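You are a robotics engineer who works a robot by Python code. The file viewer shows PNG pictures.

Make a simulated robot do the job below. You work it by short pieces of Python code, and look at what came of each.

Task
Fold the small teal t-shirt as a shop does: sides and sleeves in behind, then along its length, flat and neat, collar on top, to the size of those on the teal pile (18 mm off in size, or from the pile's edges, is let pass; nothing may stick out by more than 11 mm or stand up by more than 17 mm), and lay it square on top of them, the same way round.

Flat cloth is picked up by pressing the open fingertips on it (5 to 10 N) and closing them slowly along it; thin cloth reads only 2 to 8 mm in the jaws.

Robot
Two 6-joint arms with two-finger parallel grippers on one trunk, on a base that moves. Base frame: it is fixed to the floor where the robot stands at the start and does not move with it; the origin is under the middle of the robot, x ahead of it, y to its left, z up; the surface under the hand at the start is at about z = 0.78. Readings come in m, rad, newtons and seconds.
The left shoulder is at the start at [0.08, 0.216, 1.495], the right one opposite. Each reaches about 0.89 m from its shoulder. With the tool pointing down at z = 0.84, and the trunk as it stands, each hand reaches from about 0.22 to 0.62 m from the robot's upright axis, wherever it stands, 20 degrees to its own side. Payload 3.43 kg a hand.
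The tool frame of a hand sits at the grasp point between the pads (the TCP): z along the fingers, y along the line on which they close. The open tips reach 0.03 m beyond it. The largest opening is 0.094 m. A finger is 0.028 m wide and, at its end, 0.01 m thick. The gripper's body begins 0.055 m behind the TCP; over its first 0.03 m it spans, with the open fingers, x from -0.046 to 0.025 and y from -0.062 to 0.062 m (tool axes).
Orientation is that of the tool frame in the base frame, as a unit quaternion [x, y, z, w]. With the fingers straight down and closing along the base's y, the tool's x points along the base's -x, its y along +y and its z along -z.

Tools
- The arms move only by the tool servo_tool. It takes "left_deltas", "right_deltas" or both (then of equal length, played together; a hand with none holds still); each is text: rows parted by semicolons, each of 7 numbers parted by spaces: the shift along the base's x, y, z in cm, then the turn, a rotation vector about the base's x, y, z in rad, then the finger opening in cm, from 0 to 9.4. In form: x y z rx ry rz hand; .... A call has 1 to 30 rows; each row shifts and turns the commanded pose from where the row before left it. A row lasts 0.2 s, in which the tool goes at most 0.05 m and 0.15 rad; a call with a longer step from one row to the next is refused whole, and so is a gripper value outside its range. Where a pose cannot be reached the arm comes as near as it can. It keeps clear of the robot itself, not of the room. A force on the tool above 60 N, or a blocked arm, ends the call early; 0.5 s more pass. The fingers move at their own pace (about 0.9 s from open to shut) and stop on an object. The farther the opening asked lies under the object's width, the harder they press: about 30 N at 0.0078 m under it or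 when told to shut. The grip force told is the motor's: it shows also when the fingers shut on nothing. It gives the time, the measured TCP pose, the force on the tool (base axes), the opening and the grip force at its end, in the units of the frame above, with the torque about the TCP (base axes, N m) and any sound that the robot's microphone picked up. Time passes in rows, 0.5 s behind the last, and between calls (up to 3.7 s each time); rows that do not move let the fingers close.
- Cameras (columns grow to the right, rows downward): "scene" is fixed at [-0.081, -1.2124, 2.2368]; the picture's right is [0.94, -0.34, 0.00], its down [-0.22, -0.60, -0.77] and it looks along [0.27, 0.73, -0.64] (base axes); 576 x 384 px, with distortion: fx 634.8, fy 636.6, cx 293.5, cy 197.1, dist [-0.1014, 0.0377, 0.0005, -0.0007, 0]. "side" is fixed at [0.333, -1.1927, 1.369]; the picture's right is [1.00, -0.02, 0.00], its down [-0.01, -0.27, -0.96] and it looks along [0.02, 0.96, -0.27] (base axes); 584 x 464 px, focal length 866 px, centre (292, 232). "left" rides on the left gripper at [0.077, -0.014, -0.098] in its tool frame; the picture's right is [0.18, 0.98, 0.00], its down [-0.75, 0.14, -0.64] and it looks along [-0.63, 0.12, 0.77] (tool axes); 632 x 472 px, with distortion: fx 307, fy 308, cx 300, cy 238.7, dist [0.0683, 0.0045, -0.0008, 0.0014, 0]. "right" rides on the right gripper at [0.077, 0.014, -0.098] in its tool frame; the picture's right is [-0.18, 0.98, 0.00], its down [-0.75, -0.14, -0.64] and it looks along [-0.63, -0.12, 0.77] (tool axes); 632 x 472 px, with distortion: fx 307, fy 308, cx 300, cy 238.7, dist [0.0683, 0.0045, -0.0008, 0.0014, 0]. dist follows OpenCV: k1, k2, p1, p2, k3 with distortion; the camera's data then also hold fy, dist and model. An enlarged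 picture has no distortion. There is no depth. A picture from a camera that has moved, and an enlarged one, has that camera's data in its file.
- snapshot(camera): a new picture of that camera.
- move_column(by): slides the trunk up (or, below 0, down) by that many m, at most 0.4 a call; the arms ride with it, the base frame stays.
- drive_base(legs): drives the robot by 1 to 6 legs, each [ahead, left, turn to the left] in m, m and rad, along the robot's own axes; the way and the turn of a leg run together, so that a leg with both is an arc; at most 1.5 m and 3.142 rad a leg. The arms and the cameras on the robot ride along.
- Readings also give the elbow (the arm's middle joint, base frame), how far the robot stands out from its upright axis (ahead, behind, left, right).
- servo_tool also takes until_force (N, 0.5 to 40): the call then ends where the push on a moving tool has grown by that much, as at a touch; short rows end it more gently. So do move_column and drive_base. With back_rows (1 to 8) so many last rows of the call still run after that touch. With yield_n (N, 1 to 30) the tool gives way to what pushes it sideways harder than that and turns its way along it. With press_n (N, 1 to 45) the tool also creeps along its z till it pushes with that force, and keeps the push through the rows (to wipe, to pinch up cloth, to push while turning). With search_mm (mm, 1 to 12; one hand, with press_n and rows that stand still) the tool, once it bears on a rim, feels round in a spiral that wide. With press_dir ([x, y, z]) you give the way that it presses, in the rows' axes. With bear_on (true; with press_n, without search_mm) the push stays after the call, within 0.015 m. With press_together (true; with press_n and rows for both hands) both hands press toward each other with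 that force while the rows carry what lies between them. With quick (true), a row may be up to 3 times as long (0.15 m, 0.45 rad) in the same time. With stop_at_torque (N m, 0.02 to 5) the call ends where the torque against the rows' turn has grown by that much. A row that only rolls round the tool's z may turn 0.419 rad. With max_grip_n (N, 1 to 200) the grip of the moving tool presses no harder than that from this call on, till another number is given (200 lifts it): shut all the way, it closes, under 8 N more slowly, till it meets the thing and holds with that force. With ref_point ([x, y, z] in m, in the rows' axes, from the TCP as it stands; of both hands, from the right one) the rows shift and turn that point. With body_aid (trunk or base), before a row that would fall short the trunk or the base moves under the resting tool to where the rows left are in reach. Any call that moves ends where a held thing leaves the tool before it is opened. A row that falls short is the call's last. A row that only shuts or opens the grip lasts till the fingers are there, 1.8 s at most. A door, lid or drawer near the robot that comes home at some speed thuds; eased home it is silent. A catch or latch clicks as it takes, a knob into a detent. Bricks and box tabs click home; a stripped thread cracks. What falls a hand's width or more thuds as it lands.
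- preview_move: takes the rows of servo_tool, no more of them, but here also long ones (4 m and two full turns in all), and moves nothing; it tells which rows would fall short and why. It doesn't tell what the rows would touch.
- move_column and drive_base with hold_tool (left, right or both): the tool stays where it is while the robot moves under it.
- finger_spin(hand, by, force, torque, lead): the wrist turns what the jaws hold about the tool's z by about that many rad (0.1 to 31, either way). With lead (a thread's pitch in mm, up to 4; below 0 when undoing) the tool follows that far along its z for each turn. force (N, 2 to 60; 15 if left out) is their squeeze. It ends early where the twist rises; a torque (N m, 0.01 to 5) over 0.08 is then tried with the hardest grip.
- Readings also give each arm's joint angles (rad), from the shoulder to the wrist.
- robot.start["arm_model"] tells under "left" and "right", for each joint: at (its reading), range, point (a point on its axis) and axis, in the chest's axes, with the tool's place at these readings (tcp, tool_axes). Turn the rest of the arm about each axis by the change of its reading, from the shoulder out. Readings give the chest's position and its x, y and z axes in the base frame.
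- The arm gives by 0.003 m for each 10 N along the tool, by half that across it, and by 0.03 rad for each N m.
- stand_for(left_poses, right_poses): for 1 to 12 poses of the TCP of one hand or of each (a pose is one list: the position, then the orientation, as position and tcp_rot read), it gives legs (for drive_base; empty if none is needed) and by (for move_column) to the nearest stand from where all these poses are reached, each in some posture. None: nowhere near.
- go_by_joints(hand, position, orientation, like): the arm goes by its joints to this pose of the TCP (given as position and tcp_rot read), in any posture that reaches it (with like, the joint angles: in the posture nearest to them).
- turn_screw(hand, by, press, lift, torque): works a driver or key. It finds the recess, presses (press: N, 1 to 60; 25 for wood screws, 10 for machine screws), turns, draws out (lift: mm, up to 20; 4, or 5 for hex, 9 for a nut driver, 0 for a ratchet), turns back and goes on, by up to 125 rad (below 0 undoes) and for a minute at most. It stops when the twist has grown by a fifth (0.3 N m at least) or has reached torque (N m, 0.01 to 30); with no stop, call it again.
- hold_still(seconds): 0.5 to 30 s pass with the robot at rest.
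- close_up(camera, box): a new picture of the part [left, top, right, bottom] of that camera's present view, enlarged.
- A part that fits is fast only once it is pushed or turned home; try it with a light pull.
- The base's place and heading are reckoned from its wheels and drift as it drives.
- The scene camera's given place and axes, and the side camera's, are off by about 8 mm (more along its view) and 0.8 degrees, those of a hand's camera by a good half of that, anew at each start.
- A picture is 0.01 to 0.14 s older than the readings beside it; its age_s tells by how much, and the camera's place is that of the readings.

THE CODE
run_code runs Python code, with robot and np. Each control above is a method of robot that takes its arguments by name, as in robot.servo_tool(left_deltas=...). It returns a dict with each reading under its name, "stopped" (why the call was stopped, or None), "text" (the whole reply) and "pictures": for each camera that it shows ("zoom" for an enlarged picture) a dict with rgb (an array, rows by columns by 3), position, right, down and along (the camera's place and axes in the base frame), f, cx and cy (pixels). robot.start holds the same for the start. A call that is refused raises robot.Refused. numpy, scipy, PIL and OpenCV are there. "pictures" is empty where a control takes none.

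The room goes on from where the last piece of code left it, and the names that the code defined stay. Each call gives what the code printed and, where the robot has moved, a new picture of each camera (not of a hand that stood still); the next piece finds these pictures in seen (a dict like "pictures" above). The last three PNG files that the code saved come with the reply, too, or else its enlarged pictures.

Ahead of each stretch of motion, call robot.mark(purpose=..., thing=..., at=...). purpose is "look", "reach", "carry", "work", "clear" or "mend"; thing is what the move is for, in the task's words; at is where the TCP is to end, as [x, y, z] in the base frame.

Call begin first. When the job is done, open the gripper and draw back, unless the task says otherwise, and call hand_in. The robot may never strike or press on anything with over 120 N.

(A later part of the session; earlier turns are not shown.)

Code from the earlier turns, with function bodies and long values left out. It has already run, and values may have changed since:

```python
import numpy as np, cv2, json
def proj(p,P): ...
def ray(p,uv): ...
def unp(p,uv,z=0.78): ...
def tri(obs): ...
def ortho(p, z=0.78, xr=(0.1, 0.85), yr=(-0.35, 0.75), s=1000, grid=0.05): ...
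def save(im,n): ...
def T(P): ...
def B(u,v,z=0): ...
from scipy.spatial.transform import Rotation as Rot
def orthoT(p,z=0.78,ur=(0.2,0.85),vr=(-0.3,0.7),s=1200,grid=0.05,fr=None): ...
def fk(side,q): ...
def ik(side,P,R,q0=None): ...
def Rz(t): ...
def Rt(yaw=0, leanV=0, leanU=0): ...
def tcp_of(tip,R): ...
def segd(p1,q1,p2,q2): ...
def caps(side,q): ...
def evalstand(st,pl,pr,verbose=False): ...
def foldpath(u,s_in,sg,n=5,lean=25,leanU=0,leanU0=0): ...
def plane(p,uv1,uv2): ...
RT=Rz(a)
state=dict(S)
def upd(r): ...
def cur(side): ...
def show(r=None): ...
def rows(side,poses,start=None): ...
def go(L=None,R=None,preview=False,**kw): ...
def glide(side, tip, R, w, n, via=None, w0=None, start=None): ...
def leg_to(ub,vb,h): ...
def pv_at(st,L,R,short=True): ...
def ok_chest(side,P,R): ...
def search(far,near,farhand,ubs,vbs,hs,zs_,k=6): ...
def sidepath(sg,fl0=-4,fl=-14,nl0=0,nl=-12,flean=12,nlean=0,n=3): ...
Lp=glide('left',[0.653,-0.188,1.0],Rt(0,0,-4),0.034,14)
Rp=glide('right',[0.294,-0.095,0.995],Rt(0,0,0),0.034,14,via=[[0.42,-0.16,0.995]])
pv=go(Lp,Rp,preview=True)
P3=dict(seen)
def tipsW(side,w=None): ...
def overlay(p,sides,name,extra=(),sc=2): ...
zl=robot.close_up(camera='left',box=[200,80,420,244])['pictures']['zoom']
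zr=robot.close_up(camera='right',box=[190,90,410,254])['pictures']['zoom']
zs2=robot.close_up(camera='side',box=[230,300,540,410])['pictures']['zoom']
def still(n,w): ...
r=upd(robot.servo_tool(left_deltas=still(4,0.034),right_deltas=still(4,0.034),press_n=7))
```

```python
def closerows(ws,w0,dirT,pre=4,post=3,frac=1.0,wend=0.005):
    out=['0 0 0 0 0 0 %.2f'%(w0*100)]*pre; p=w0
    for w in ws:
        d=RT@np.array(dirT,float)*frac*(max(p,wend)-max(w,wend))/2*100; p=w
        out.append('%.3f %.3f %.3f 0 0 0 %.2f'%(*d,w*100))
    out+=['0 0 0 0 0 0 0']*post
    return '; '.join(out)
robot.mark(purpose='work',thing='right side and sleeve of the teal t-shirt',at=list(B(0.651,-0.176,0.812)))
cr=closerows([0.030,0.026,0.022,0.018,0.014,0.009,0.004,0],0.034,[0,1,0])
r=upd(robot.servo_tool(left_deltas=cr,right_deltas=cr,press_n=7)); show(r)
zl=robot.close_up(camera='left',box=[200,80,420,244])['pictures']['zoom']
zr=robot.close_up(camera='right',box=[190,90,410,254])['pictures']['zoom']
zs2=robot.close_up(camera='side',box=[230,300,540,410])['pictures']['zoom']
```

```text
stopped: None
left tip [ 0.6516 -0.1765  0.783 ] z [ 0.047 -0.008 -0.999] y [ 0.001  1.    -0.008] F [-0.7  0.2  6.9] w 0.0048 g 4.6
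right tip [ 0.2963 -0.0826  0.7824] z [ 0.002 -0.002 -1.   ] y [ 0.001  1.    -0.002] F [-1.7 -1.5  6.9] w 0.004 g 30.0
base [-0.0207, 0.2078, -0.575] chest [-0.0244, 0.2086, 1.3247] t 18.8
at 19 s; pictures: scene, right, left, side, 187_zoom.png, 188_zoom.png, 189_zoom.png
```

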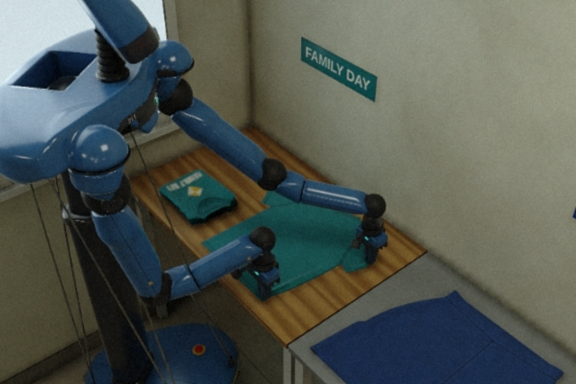

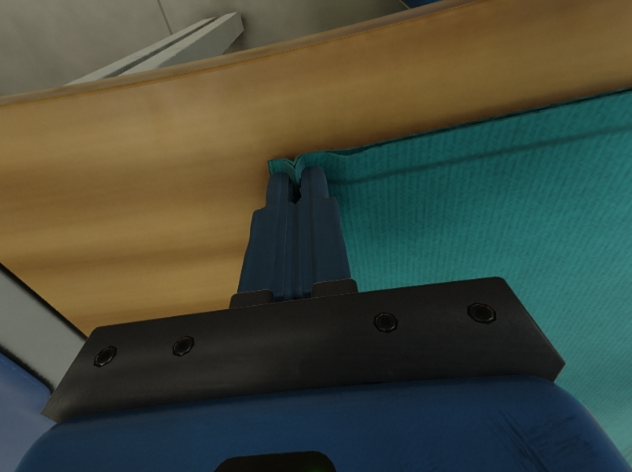

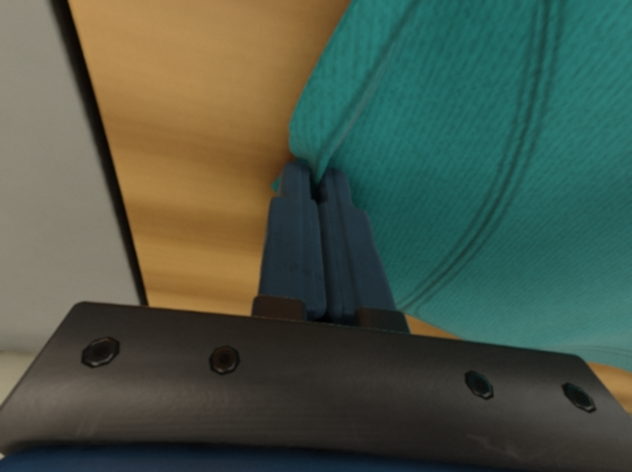

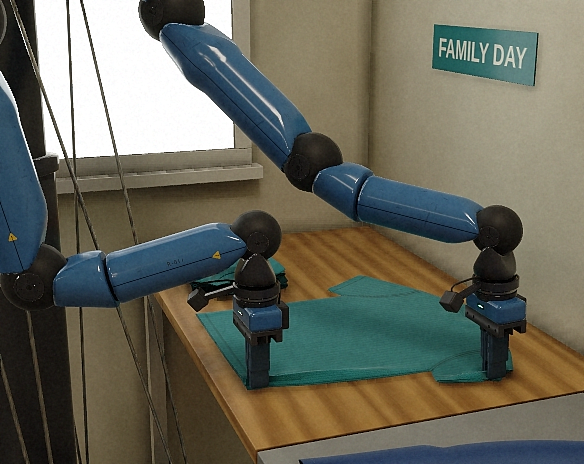

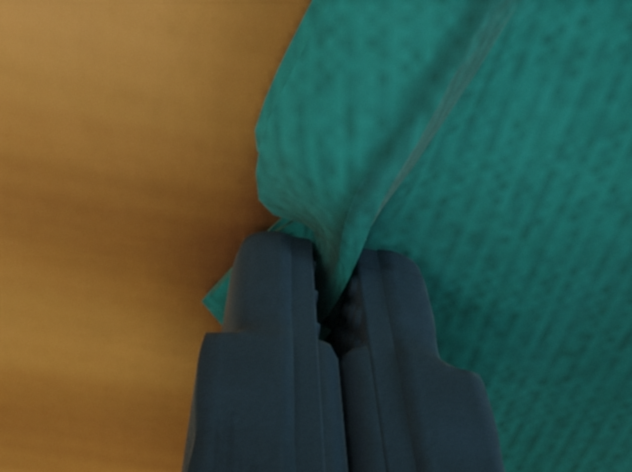

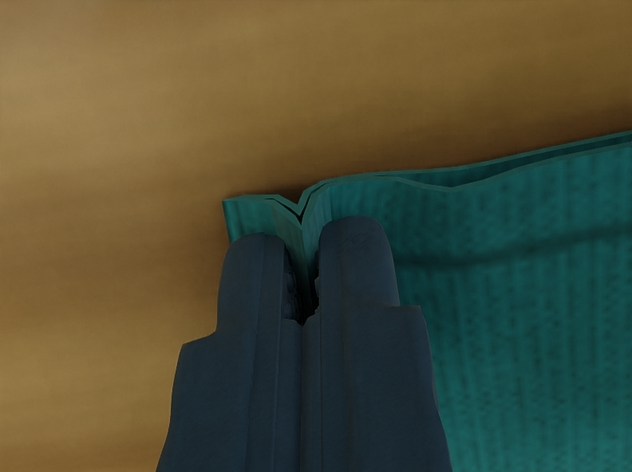

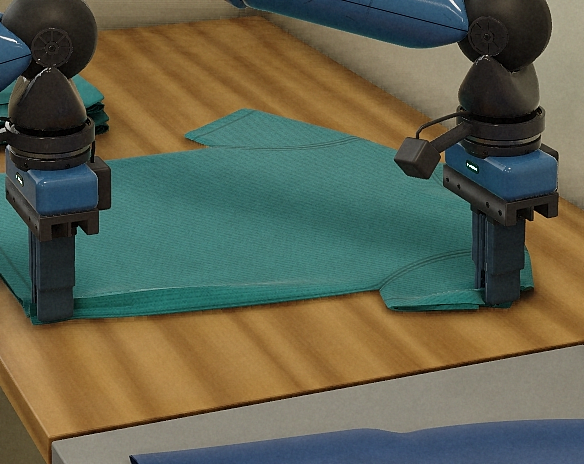

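```python
def arc(u0,v0,u1,v1,z0,z1,hgt,t0,t1,n,Rf,w=0.0):
    out=[]
    for t in np.linspace(t0,t1,n+1)[1:]:
        th=np.pi*t; c=(1-np.cos(th))/2
        # between an ellipse and a roof, so that the cloth stays slack
        k=0.6*c+0.4*t
        tip=[u0+(u1-u0)*k,v0+(v1-v0)*k,z0+(z1-z0)*t+hgt*np.sin(th)]
        R=Rf(t); out.append((tcp_of(tip,R),R,w))
    return out
Rfar=lambda t:Rt(0,15*max(0,2*t-1),-3*(1-t)); Rnear=lambda t:Rt(0,0,0)
A_far=(0.6515,-0.1765,0.651,0.099,0.783,0.794,0.115); A_near=(0.296,-0.0826,0.296,0.006,0.7825,0.792,0.037)
robot.mark(purpose='work',thing='right side and sleeve of the teal t-shirt',at=list(B(0.651,0.099,0.824)))
L1=arc(*A_far,0,0.5,9,Rfar); R1=arc(*A_near,0,0.5,9,Rnear)
L2=arc(*A_far,0.5,1,10,Rfar); R2=arc(*A_near,0.5,1,10,Rnear)
pv=go(L1+L2,R1+R2,preview=True)
if 'every row' in pv['text']:
    r=go(L1,R1)
    zs2=robot.close_up(camera='side',box=[200,240,540,420])['pictures']['zoom']
```

```text
left hand would fall short: row 9 (row 9: joint 5 at its end (1 is at the shoulder); short by 0.019 m and 0.0 rad; another posture of the arm reaches the last pose; with body_aid the robot looks for a place from which the rows are in reach)
at 19 s; pictures: scene, side
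```

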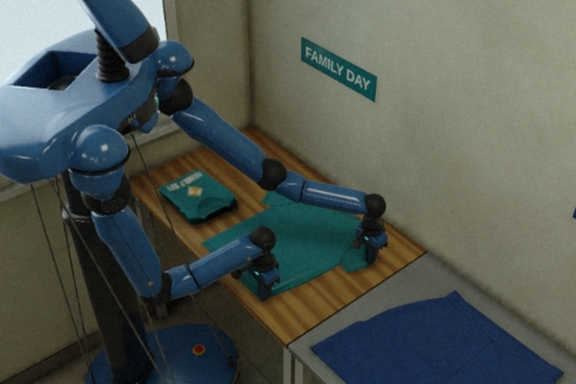

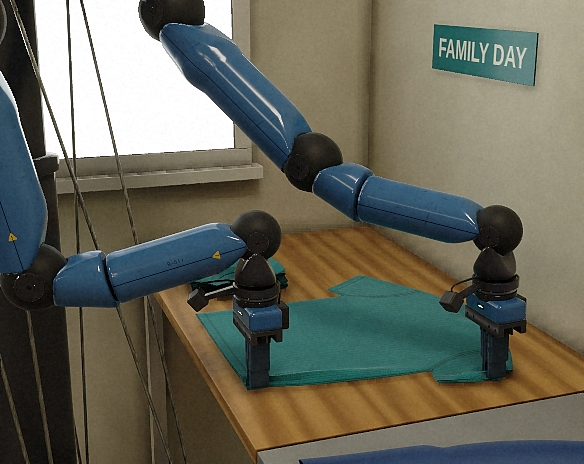

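```python
Rfar=lambda t:Rt(0,15*max(0,2*t-1),-3*(1-t)-7*np.sin(np.pi*t))
L1=arc(*A_far,0,0.5,9,Rfar); L2=arc(*A_far,0.5,1,10,Rfar)
pv=go(L1+L2,R1+R2,preview=True)
if 'every row' in pv['text']:
    r=go(L1,R1)
    zs2=robot.close_up(camera='side',box=[200,240,540,420])['pictures']['zoom']
```

```text
every row is in reach
stopped: None
left tip [ 0.6512 -0.0379  0.8995] z [ 0.15   0.006 -0.989] y [-0.002  1.     0.006] F [0.9 0.4 1.8] w 0.0044 g 3.8
right tip [ 0.2958 -0.0382  0.8204] z [ 0.  0. -1.] y [0.001 1.    0.   ] F [-2.2 -1.2 -0.8] w 0.0036 g 29.9
base [-0.0207, 0.2078, -0.575] chest [-0.0228, 0.208, 1.3247] t 21.2
at 21 s; pictures: scene, right, left, side, 195_zoom.png
```

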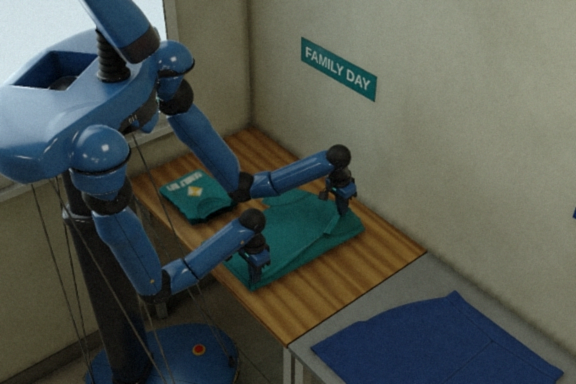

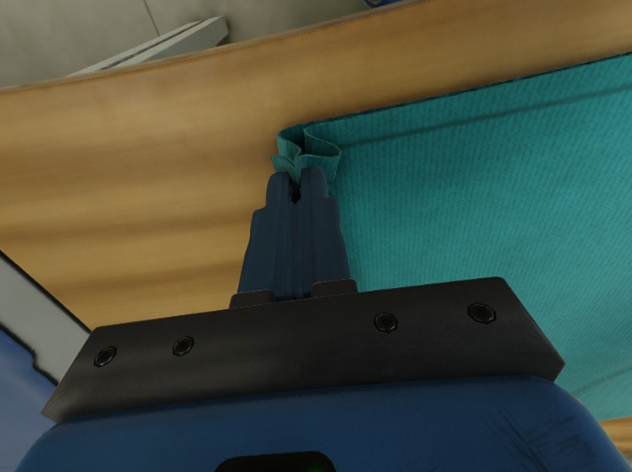

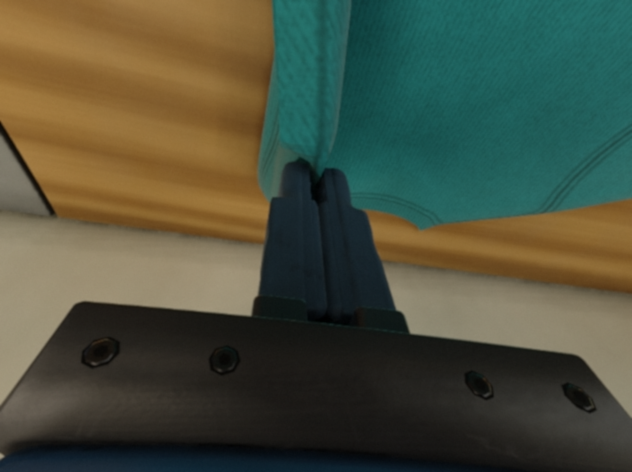

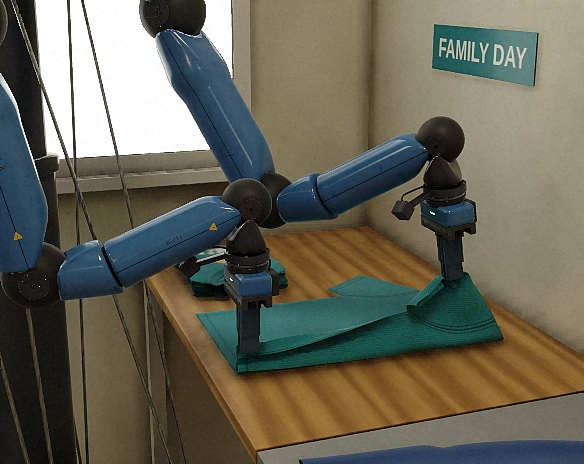

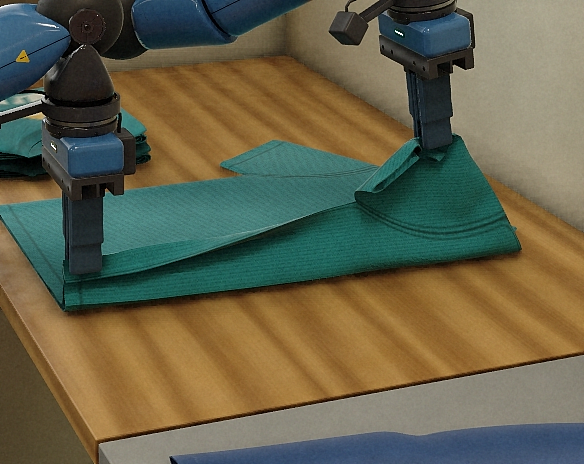

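```python
r=go(L2,R2)
zs2=robot.close_up(camera='side',box=[190,250,520,400])['pictures']['zoom']
save(orthoT(zs2,z=0.784,vr=(-0.15,0.4),s=1400),'o1.png'); save(zs2['rgb'],'o2.png')
save(orthoT(r['pictures']['right'],z=0.786,ur=(0.22,0.5),vr=(-0.1,0.2),s=2500,grid=0.02),'o3.png')
```

```text
stopped: None
left tip [0.6513 0.0993 0.7942] z [-0.003 -0.257 -0.966] y [-0.004  0.966 -0.257] F [-0.5 -0.6  0.3] w 0.0044 g 3.5
right tip [0.2956 0.0061 0.7923] z [-0.    -0.002 -1.   ] y [ 0.001  1.    -0.002] F [-0.1 -0.4  0.4] w 0.004 g 30.3
base [-0.0207, 0.2078, -0.575] chest [-0.0231, 0.2083, 1.3247] t 24.6
Traceback (most recent call last):
  File "code26", line 5, in <module>
    save(orthoT(r['pictures']['right'],z=0.786,ur=(0.22,0.5),vr=(-0.1,0.2),s=2500,grid=0.02),'o3.png')
                ~~~~~~~~~~~~~^^^^^^^^^
KeyError: 'right'
at 25 s; pictures: scene, right, left, side, o1.png, o2.png
```

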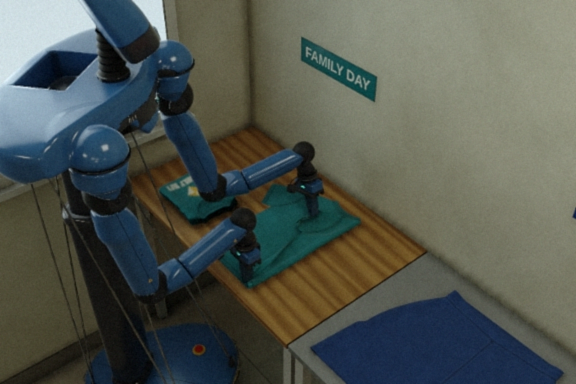

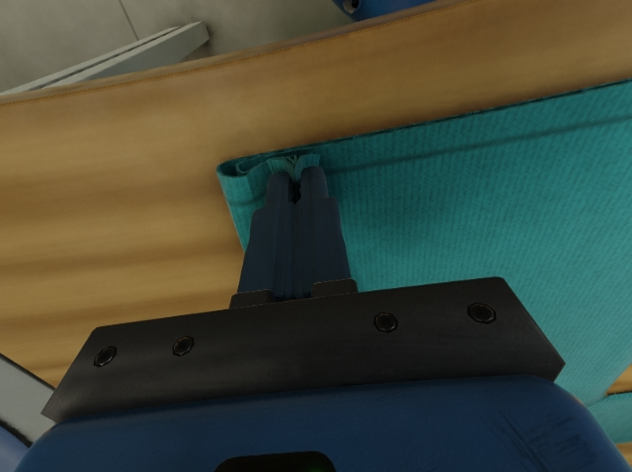

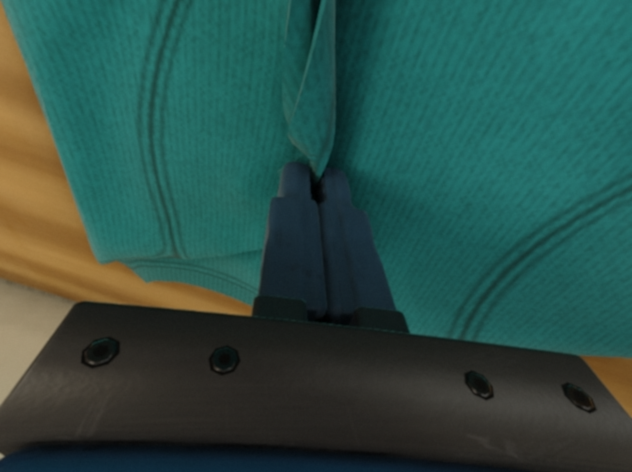

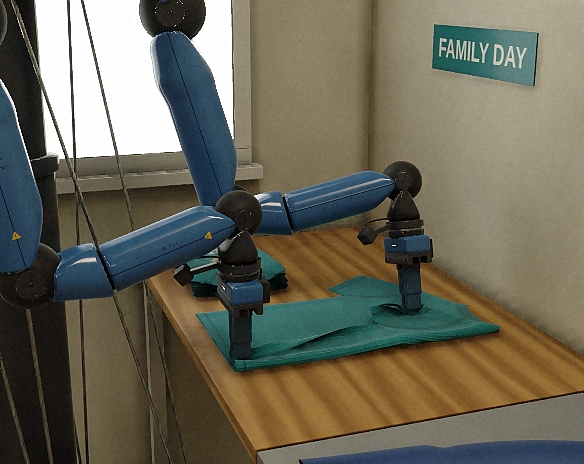

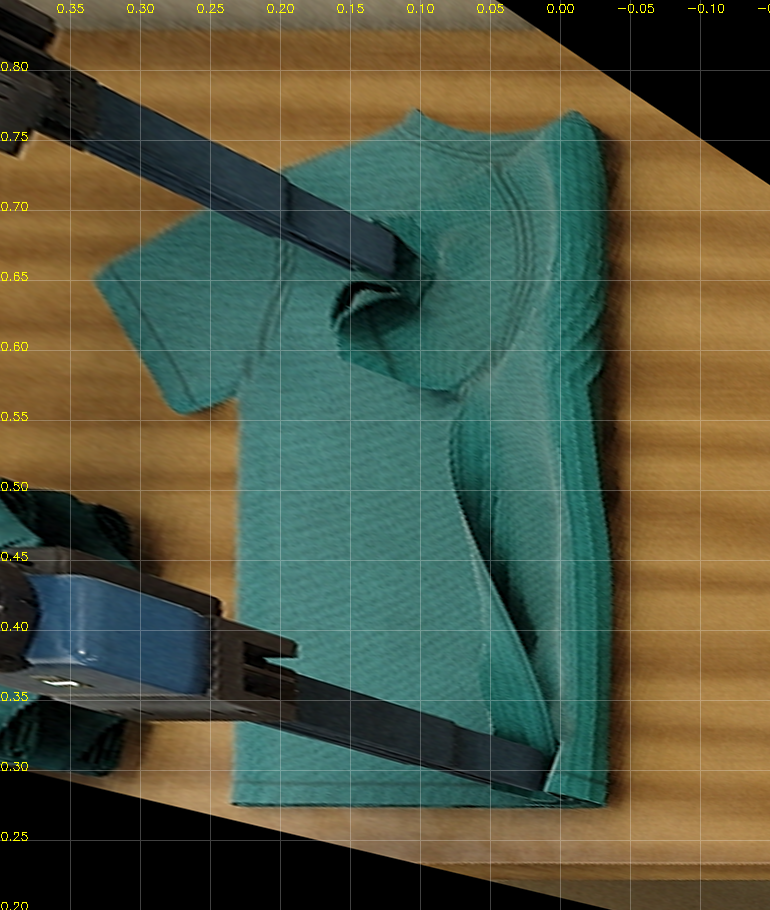

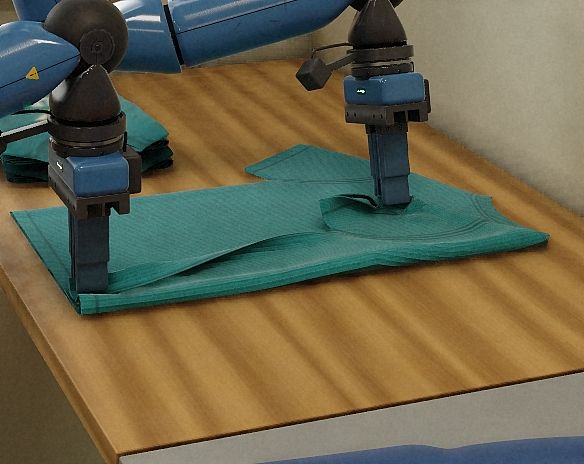

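```python
P4=dict(seen)
for uv in((217,167),(228,205),(244,250)): print('R',T(unp(P4['right'],uv,0.787)))
for uv in((97,260),(50,140),(2,10)): print('L',T(unp(P4['left'],uv,0.787)))
print('collar tip',T(unp(P4['left'],(148,281),0.784)))
zr=robot.close_up(camera='right',box=[190,90,410,254])['pictures']['zoom']
save(zr['rgb'],'o1.png')
save(orthoT(P4['left'],z=0.786,ur=(0.52,0.82),vr=(-0.08,0.28),s=2200,grid=0.02),'o2.png')
save(orthoT(P4['right'],z=0.786,ur=(0.22,0.5),vr=(-0.08,0.28),s=2200,grid=0.02),'o3.png')
```

```text
R [ 0.2774 -0.031   0.787 ]
R [ 0.2986 -0.0331  0.787 ]
R [ 0.3303 -0.0345  0.787 ]
L [ 0.7637 -0.0399  0.787 ]
L [ 0.6729 -0.0442  0.787 ]
L [ 0.6166 -0.043   0.787 ]
collar tip [ 0.7731 -0.003   0.784 ]
at 25 s; pictures: o1.png, o2.png, o3.png
```

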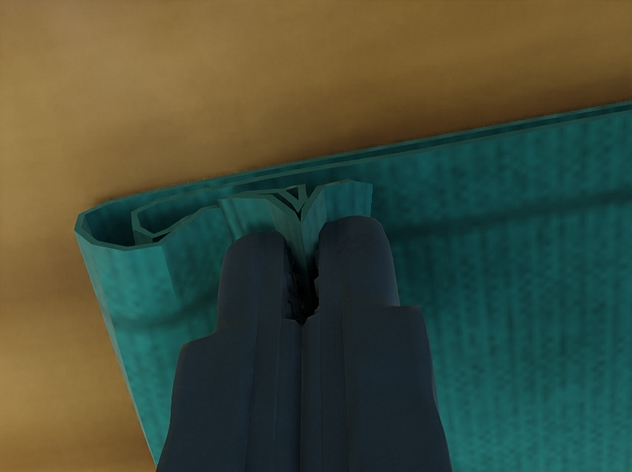

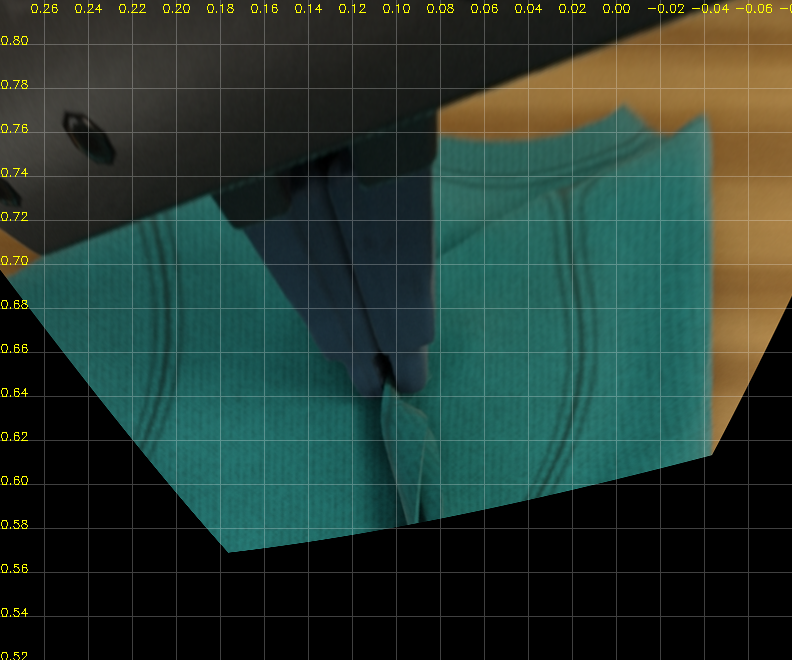

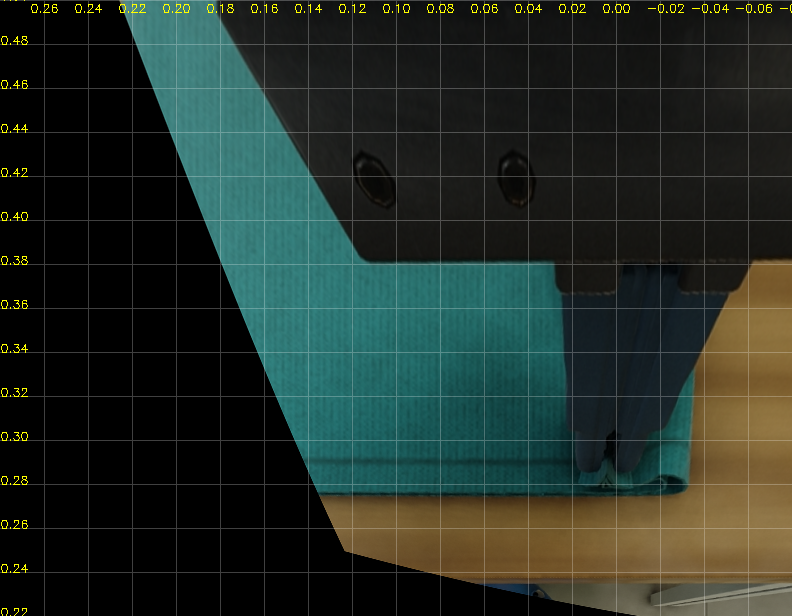

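```python
robot.mark(purpose='clear',thing='right side and sleeve of the teal t-shirt',at=list(B(0.651,0.125,0.83)))
r=go(glide('left',[0.651,0.120,0.797],Rt(0,13,0),0.036,6),glide('right',[0.296,0.024,0.793],Rt(0,0,0),0.036,6))
zr=robot.close_up(camera='right',box=[190,90,410,254])['pictures']['zoom']
zs2=robot.close_up(camera='side',box=[190,250,520,400])['pictures']['zoom']
```

```text
stopped: None
left tip [0.6507 0.1197 0.7969] z [ 0.002 -0.23  -0.973] y [ 0.004  0.973 -0.23 ] F [0.2 0.3 1. ] w 0.0356 g 0.0
right tip [0.2961 0.0236 0.7923] z [-0.002 -0.002 -1.   ] y [-0.005  1.    -0.002] F [-2.8  0.3 -1.7] w 0.036 g 0.0
base [-0.0207, 0.2078, -0.575] chest [-0.0229, 0.2084, 1.3247] t 26.3
at 26 s; pictures: scene, right, left, side, 202_zoom.png, 203_zoom.png
```

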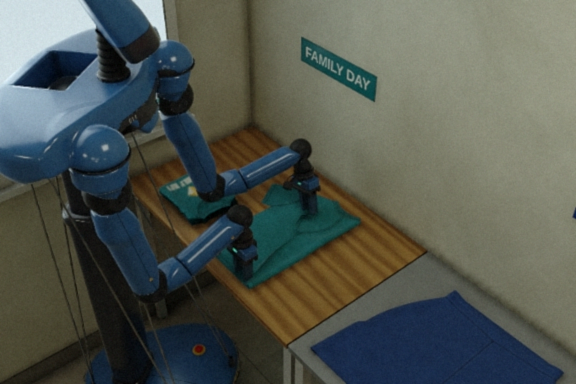

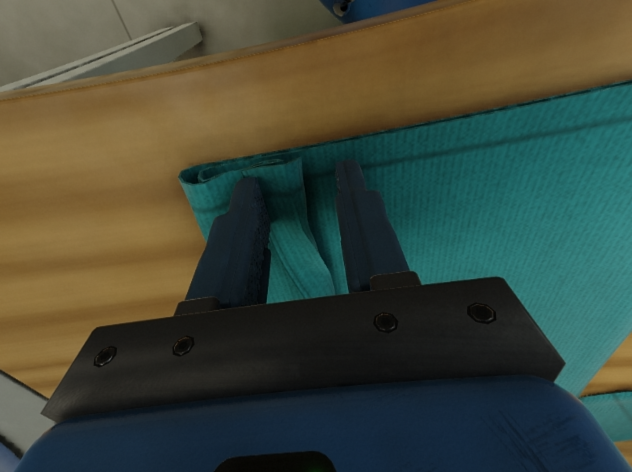

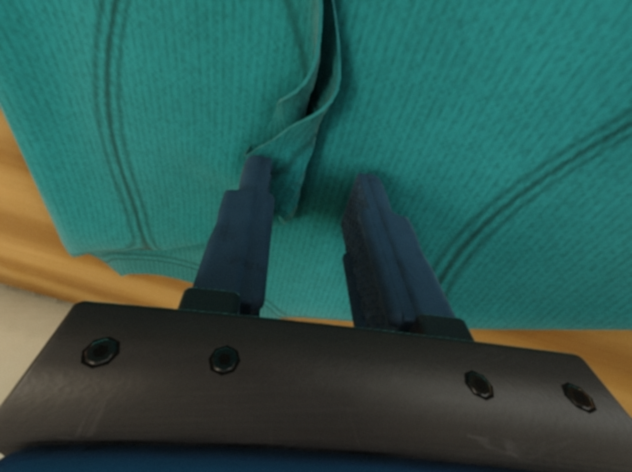

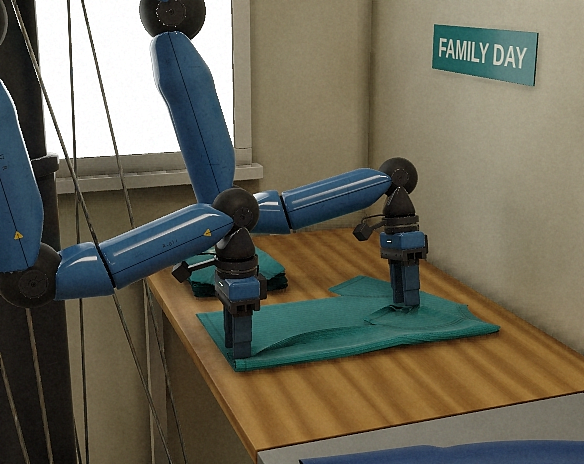

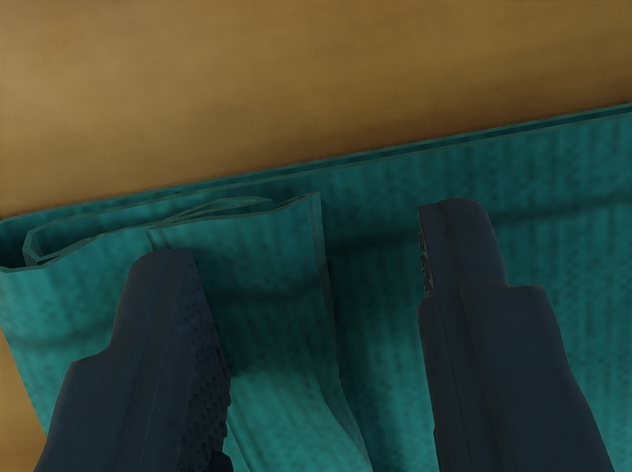

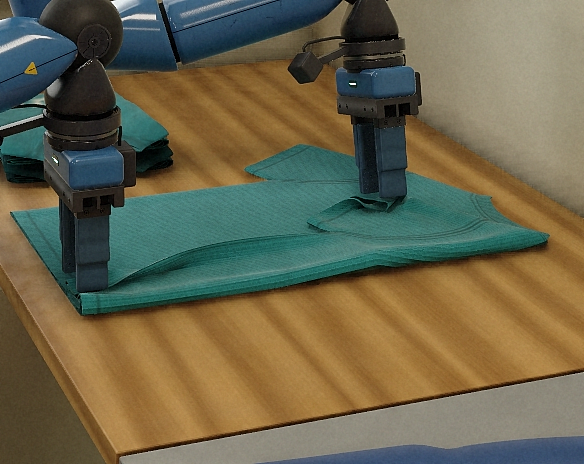

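```python
robot.mark(purpose='work',thing='right side and sleeve of the teal t-shirt',at=list(B(0.651,0.19,0.85)))
Lp=glide('left',[0.652,0.178,0.793],Rt(0,3,0),0.036,7,via=[[0.651,0.135,0.792]])
Rp=glide('right',[0.296,0.078,0.795],Rt(0,-12,0),0.036,7,via=[[0.296,0.05,0.792]])
Lp+=glide('left',[0.652,0.195,0.835],Rt(0,0,-3),0.036,4,start=Lp[-1][:2],w0=0.036)
Rp+=glide('right',[0.296,0.085,0.83],Rt(0,-14,0),0.036,4,start=Rp[-1][:2],w0=0.036)
pv=go(Lp,Rp,preview=True)
if 'every row' in pv['text']:
    r=go(Lp,Rp)
    zs2=robot.close_up(camera='side',box=[190,250,520,400])['pictures']['zoom']
```

```text
every row is in reach
stopped: None
left tip [0.6518 0.1952 0.8347] z [ 0.052  0.006 -0.999] y [0.001 1.    0.006] F [ 0.7 -0.   1.2] w 0.0356 g 0.1
right tip [0.2955 0.0848 0.8301] z [-0.004  0.246 -0.969] y [0.001 0.969 0.246] F [-0.5 -0.5 -0.2] w 0.036 g 0.1
base [-0.0207, 0.2078, -0.575] chest [-0.0231, 0.2083, 1.3247] t 28.9
at 29 s; pictures: scene, right, left, side, 207_zoom.png
```

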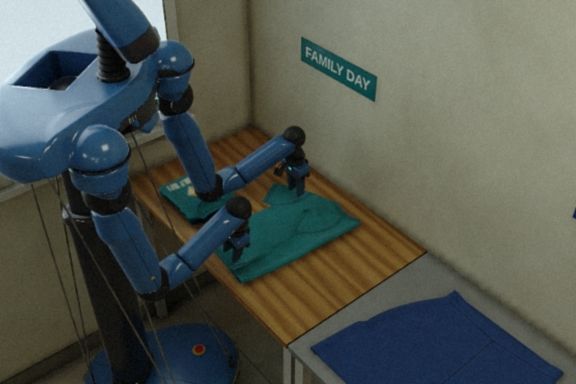

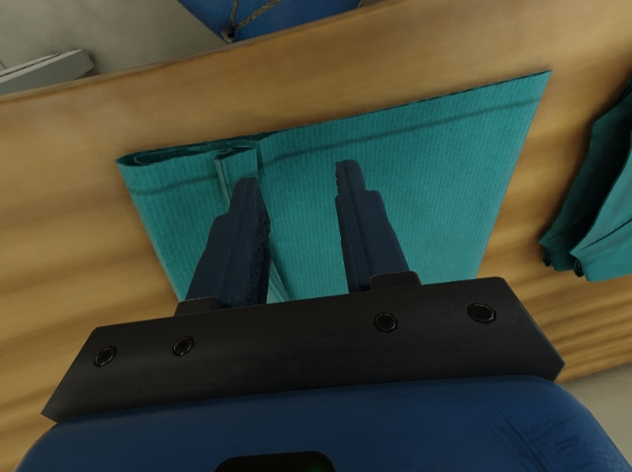

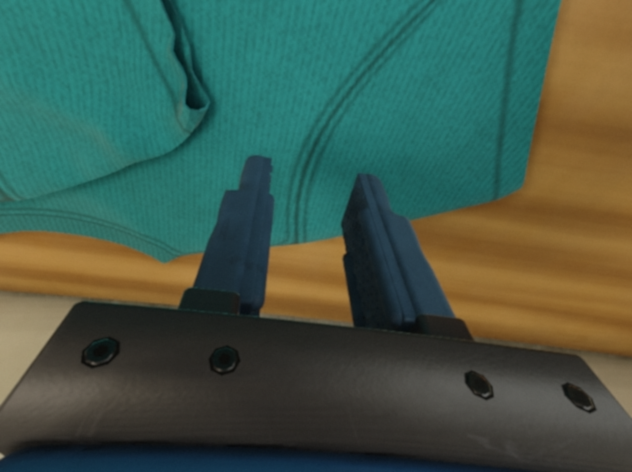

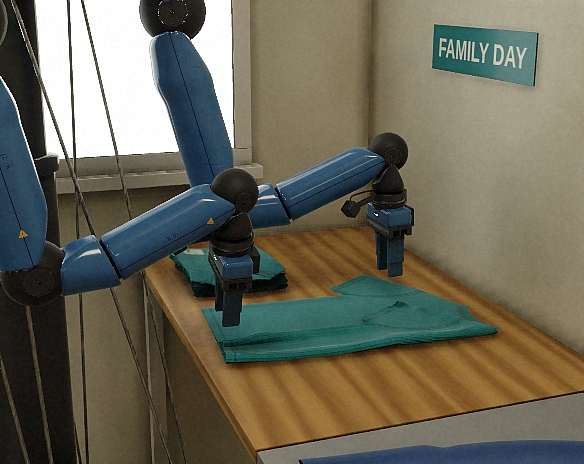

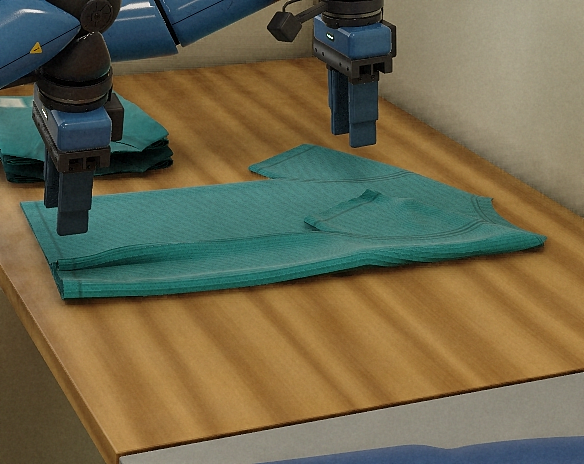

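```python
P5=dict(seen)
zr=robot.close_up(camera='right',box=[100,100,320,264])['pictures']['zoom']
zs3=robot.close_up(camera='side',box=[200,300,340,380])['pictures']['zoom']
im=np.vstack([orthoT(P5['left'],z=0.784,ur=(0.52,0.82),vr=(-0.08,0.42),s=1600,grid=0.02),orthoT(P5['right'],z=0.784,ur=(0.22,0.52),vr=(-0.08,0.42),s=1600,grid=0.02)])
save(np.hstack([im,orthoT(zs2,z=0.78,ur=(0.22,0.82),vr=(-0.08,0.42),s=1600,grid=0.02)]),'o1.png'); save(zr['rgb'],'o2.png'); save(zs3['rgb'],'o3.png')
```

```text
at 29 s; pictures: o1.png, o2.png, o3.png
```

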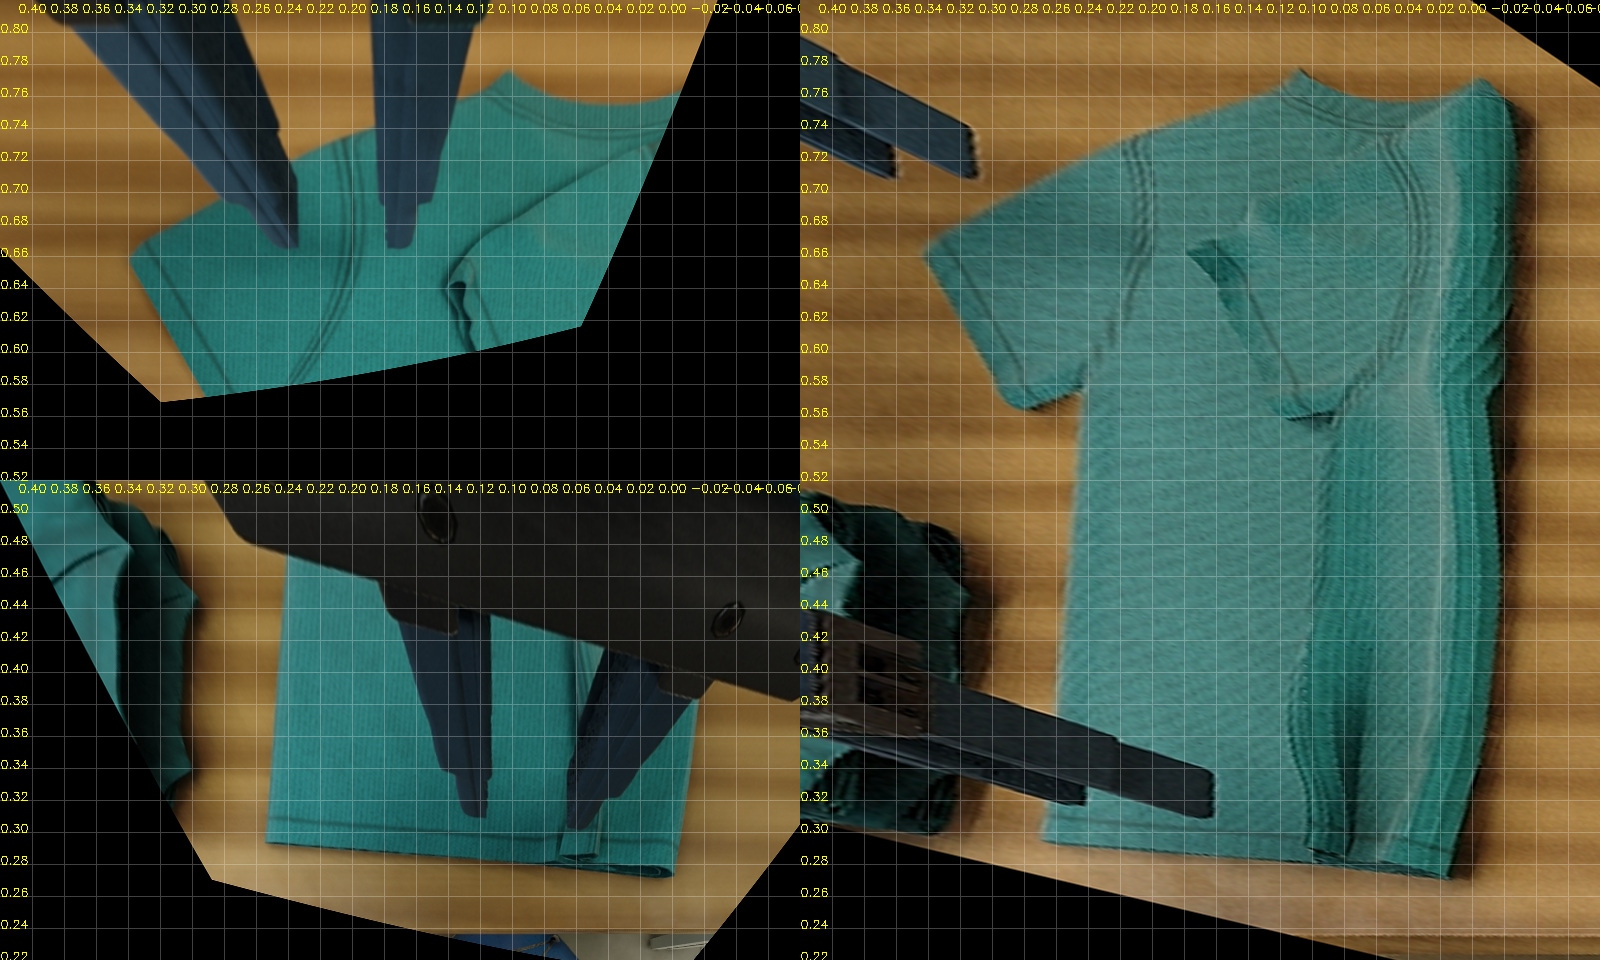

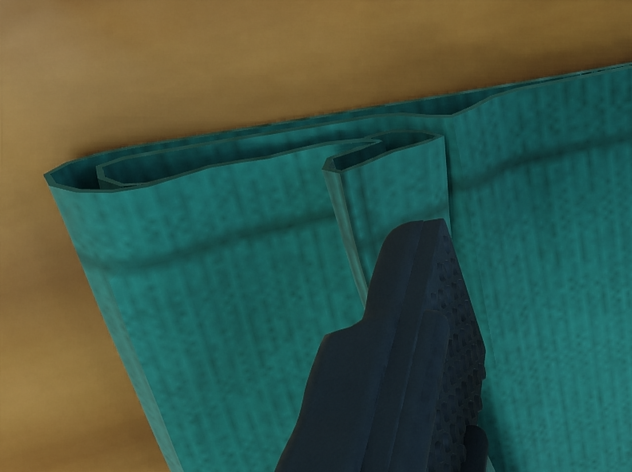

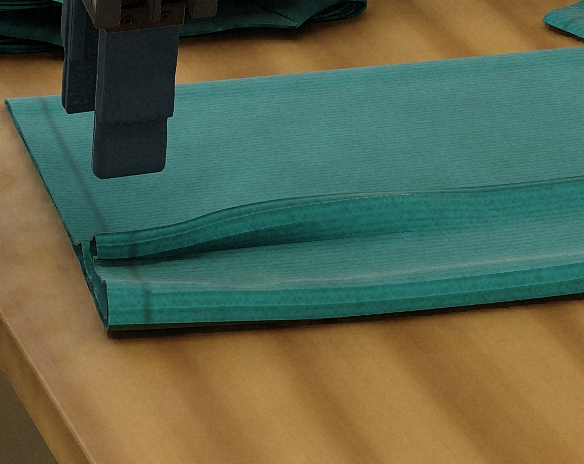

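```python
zq=robot.close_up(camera='side',box=[205,310,302,375])['pictures']['zoom']
zp=robot.close_up(camera='right',box=[440,60,632,300])['pictures']['zoom']
zc5=robot.close_up(camera='scene',box=[215,185,365,290])['pictures']['zoom']
print('seam edge',tri([(zr,(330,168)),(zs3,(95,238))]),T(tri([(zr,(330,168)),(zs3,(95,238))])[0]))
print('loop top',T(tri([(zr,(70,190)),(zs3,(103,284))])[0]),tri([(zr,(70,190)),(zs3,(103,284))])[1])
print('loop out',T(tri([(zr,(45,176)),(zs3,(108,316))])[0]),tri([(zr,(45,176)),(zs3,(108,316))])[1])
print('hem left',T(tri([(P5['right'],(551,71)),(zs3,(5,100))])[0]),tri([(P5['right'],(551,71)),(zs3,(5,100))])[1])
```

```text
seam edge (array([0.2477, 0.1361, 0.8023]), [0.0009121463153469258, 0.0009121463153470443]) [0.2782 0.0499 0.8023]
loop top [0.2699 0.0083 0.8011] [0.001003686099143511, 0.0010036860991435898]
loop out [0.2699 0.0018 0.7905] [0.0010475597250418681, 0.001047559725041775]
hem left [0.292  0.2516 0.7861] [0.001281414183397306, 0.001281414183397338]
at 29 s; pictures: 211_zoom.png, 212_zoom.png, 213_zoom.png
```

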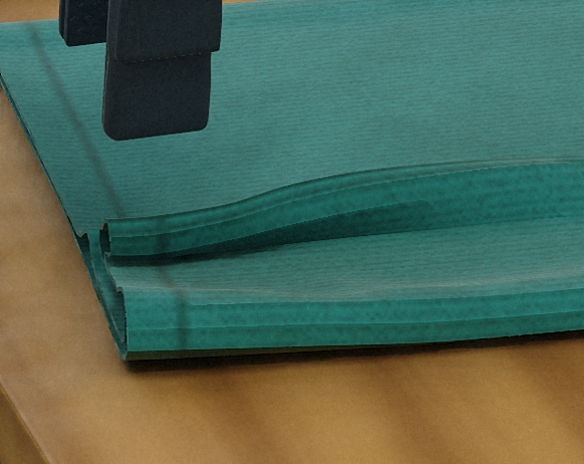

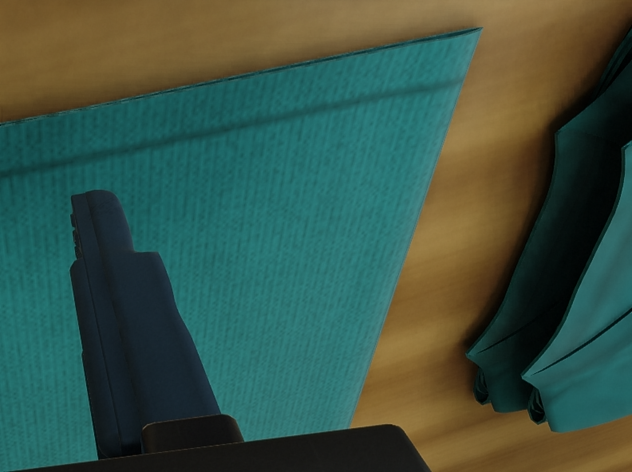

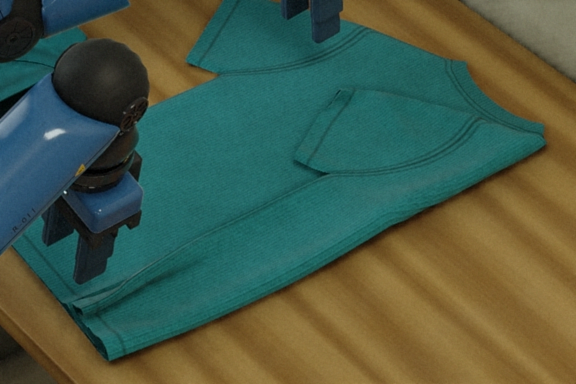

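```python
zq=robot.close_up(camera='side',box=[350,280,450,345])['pictures']['zoom']
zl=robot.close_up(camera='left',box=[60,0,280,164])['pictures']['zoom']
def sidepath2(n=3,fl=-12,fle=-6):
    far=[];near=[]
    for (u,v,z,lu,lv),(u2,v2,z2,lv2) in zip(((0.652,0.308,0.783,0,0),(0.652,0.15,0.9,fl,0),(0.645,0.012,0.797,fle,0),(0.645,-0.02,0.79,fle,0)),((0.31,0.226,0.783,0),(0.31,0.165,0.83,0),(0.305,0.12,0.797,0),(0.3,0.03,0.785,0))):
        R=Rt(0,lv,lu); far.append((tcp_of([u,v,z],R),R)); R=Rt(0,lv2,0); near.append((tcp_of([u2,v2,z2],R),R))
    return far,near
far2,near2=sidepath2()
search(far2,near2,'left',(0.045,),(0.24,0.27,0.30,0.33),(-15,-22,-29,-36,-43),(1.325,),k=8)
```

```text
(-0.001, 0.0, 0.0, 0.078, 0.045, 0.33, -36, 1.325)
(-0.003, -0.08, -0.08, 0.072, 0.045, 0.3, -29, 1.325)
(-0.006, -0.08, -0.08, 0.065, 0.045, 0.27, -22, 1.325)
(-0.011, -0.08, -0.08, 0.056, 0.045, 0.24, -15, 1.325)
(-0.015, 0.0, 0.0, 0.067, 0.045, 0.33, -43, 1.325)
(-0.015, 0.0, 0.0, 0.061, 0.045, 0.3, -36, 1.325)
(-0.016, 0.0, 0.0, 0.054, 0.045, 0.27, -29, 1.325)
(-0.016, 0.0, 0.0, 0.045, 0.045, 0.24, -22, 1.325)
at 29 s; pictures: 214_zoom.png, 215_zoom.png
```

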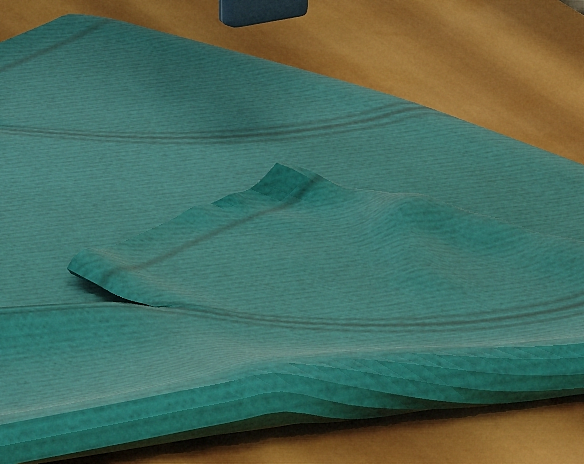

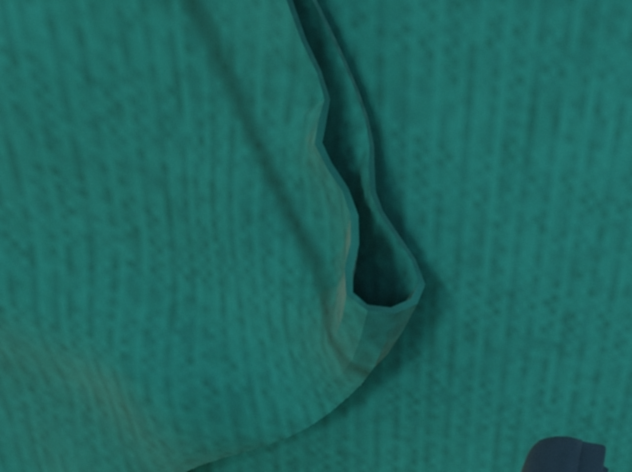

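```python
far2,near2=sidepath2(fl=-12,fle=-13)
st2=(0.045,0.30,-30,1.325)
print(evalstand(st2,far2,near2,True))
Lh,Rh=cur('left'),cur('right')
print(evalstand(st2,[Lh],[Rh],True))
print(pv_at(st2,[Lh]+far2,[Rh]+near2,False))
```

```text
[ 0.21  0.27  0.    1.51 -0.   -1.79  0.31] [-0.99 -0.03  0.    1.9   0.   -1.86  0.47] 0.084 0.0
[-0.14  0.43  0.    1.63 -0.14 -1.9   0.61] [-0.82 -0.07  0.    2.08  0.   -2.01  0.29] 0.071 0.0018
[-0.34  0.67  0.    0.9  -0.17 -1.42  0.88] [-0.68 -0.13  0.    2.04 -0.   -1.91  0.16] 0.06 0.0018
[-0.38  0.8   0.    0.62 -0.18 -1.29  0.94] [-0.38 -0.15  0.    2.02 -0.   -1.87 -0.15] 0.116 0.0018
(0.0018, np.float64(0.06), np.float64(0.0))
[-0.02  0.4   0.    1.49 -0.03 -1.85  0.53] [-0.37 -0.14  0.    2.13  0.27 -2.01 -0.04] 0.187 0.0028
(0.0028, np.float64(0.187), np.float64(0.0))
every row is in reach
at 29 s; pictures: scene, side
```

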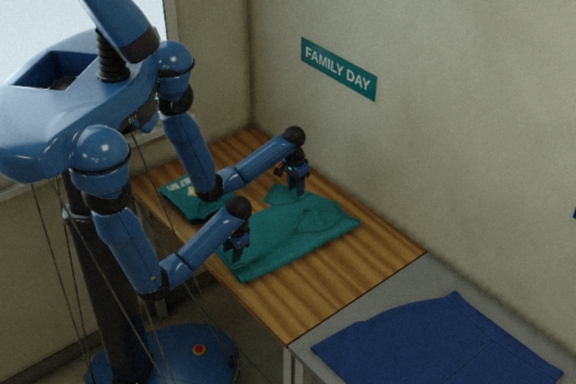

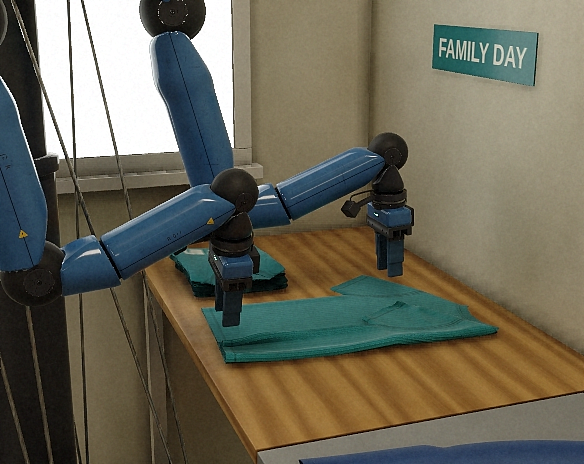

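```python
st2=(0.045,0.315,-25,1.325)
robot.mark(purpose='mend',thing='turned-over side edge at the hem of the teal t-shirt',at=list(B(0.30,0.03,0.815)))
Lp=glide('left',[0.652,0.31,0.825],Rt(0,0,-2),0.034,7)
Rp=glide('right',[0.300,0.030,0.812],Rt(5,-3,0),0.006,7,via=[[0.298,0.04,0.835]])
print(evalstand(st2,[Lp[-1][:2]],[Rp[-1][:2]],True))
pv=go(Lp,Rp,preview=True)
if 'every row' in pv['text']:
    r=go(Lp,Rp)
    r=upd(robot.drive_base(legs=[leg_to(*st2[:3])],hold_tool='both')); show(r); print(r['text'])
```

```text
[ 0.07  0.33  0.    1.56 -0.01 -1.86  0.36] [-0.19 -0.17  0.    2.13  0.05 -1.97 -0.31] 0.28 0.0
(0.0, np.float64(0.28), np.float64(0.04))
every row is in reach
stopped: None
left tip [0.6521 0.3102 0.8252] z [ 0.038 -0.    -0.999] y [-0.001  1.    -0.   ] F [ 0.1 -0.4  0.5] w 0.0356 g 0.3
right tip [0.3007 0.0304 0.8123] z [ 0.004  0.048 -0.999] y [-0.086  0.995  0.047] F [-1.1  1.  -0.2] w 0.006 g 0.0
base [-0.0207, 0.2078, -0.575] chest [-0.023, 0.2084, 1.3247] t 31.4
stopped: None
left tip [0.6526 0.3128 0.8253] z [ 0.032 -0.005 -0.999] y [-0.015  1.    -0.005] F [-1.5  1.   0.4] w 0.0356 g 0.0
right tip [0.3043 0.0294 0.8118] z [ 0.001  0.044 -0.999] y [-0.099  0.994  0.044] F [-0.7 -1.  -1.2] w 0.006 g 0.0
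base [-0.0567, 0.3111, -0.101] chest [-0.0582, 0.3101, 1.3247] t 36.1
clock: 36.1
left_position: [0.5178, 0.5045, 0.8553]
left_tcp_rot: [-0.169, 0.985, 0.0, 0.016]
left_ft_force: [-1.7, 0.5, 0.4]
left_wrist_torque: [-0.16, 0.0, -0.15]
left_grip_width: 0.0356
left_grasp_force: 0.0
left_joint angles: [0.075, 0.339, 0.0, 1.553, -0.007, -1.861, 0.367]
left_elbow: [0.198, 0.512, 0.995]
right_position: [0.2794, 0.1236, 0.8418]
right_tcp_rot: [-0.21, 0.977, 0.022, -0.002]
right_ft_force: [-0.3, -1.2, -1.2]
right_wrist_torque: [0.15, 0.07, -0.08]
right_grip_width: 0.006
right_grasp_force: 0.0
right_joint angles: [-0.199, -0.168, 0.0, 2.126, 0.047, -1.967, -0.309]
right_elbow: [-0.025, 0.085, 0.961]
trunk travel left (down, up): [-0.656, 0.184]
robot x, y, heading: [-0.0567, 0.3111, -0.101]
stands out: [0.6, 0.36, 0.35, 0.35]
chest position: [-0.0582, 0.3101, 1.3247]
chest axes: [[0.9948, -0.102, -0.0002], [0.102, 0.9948, -0.0002], [0.0002, 0.0001, 1.0]]
at 36 s; pictures: scene, right, left, side
```

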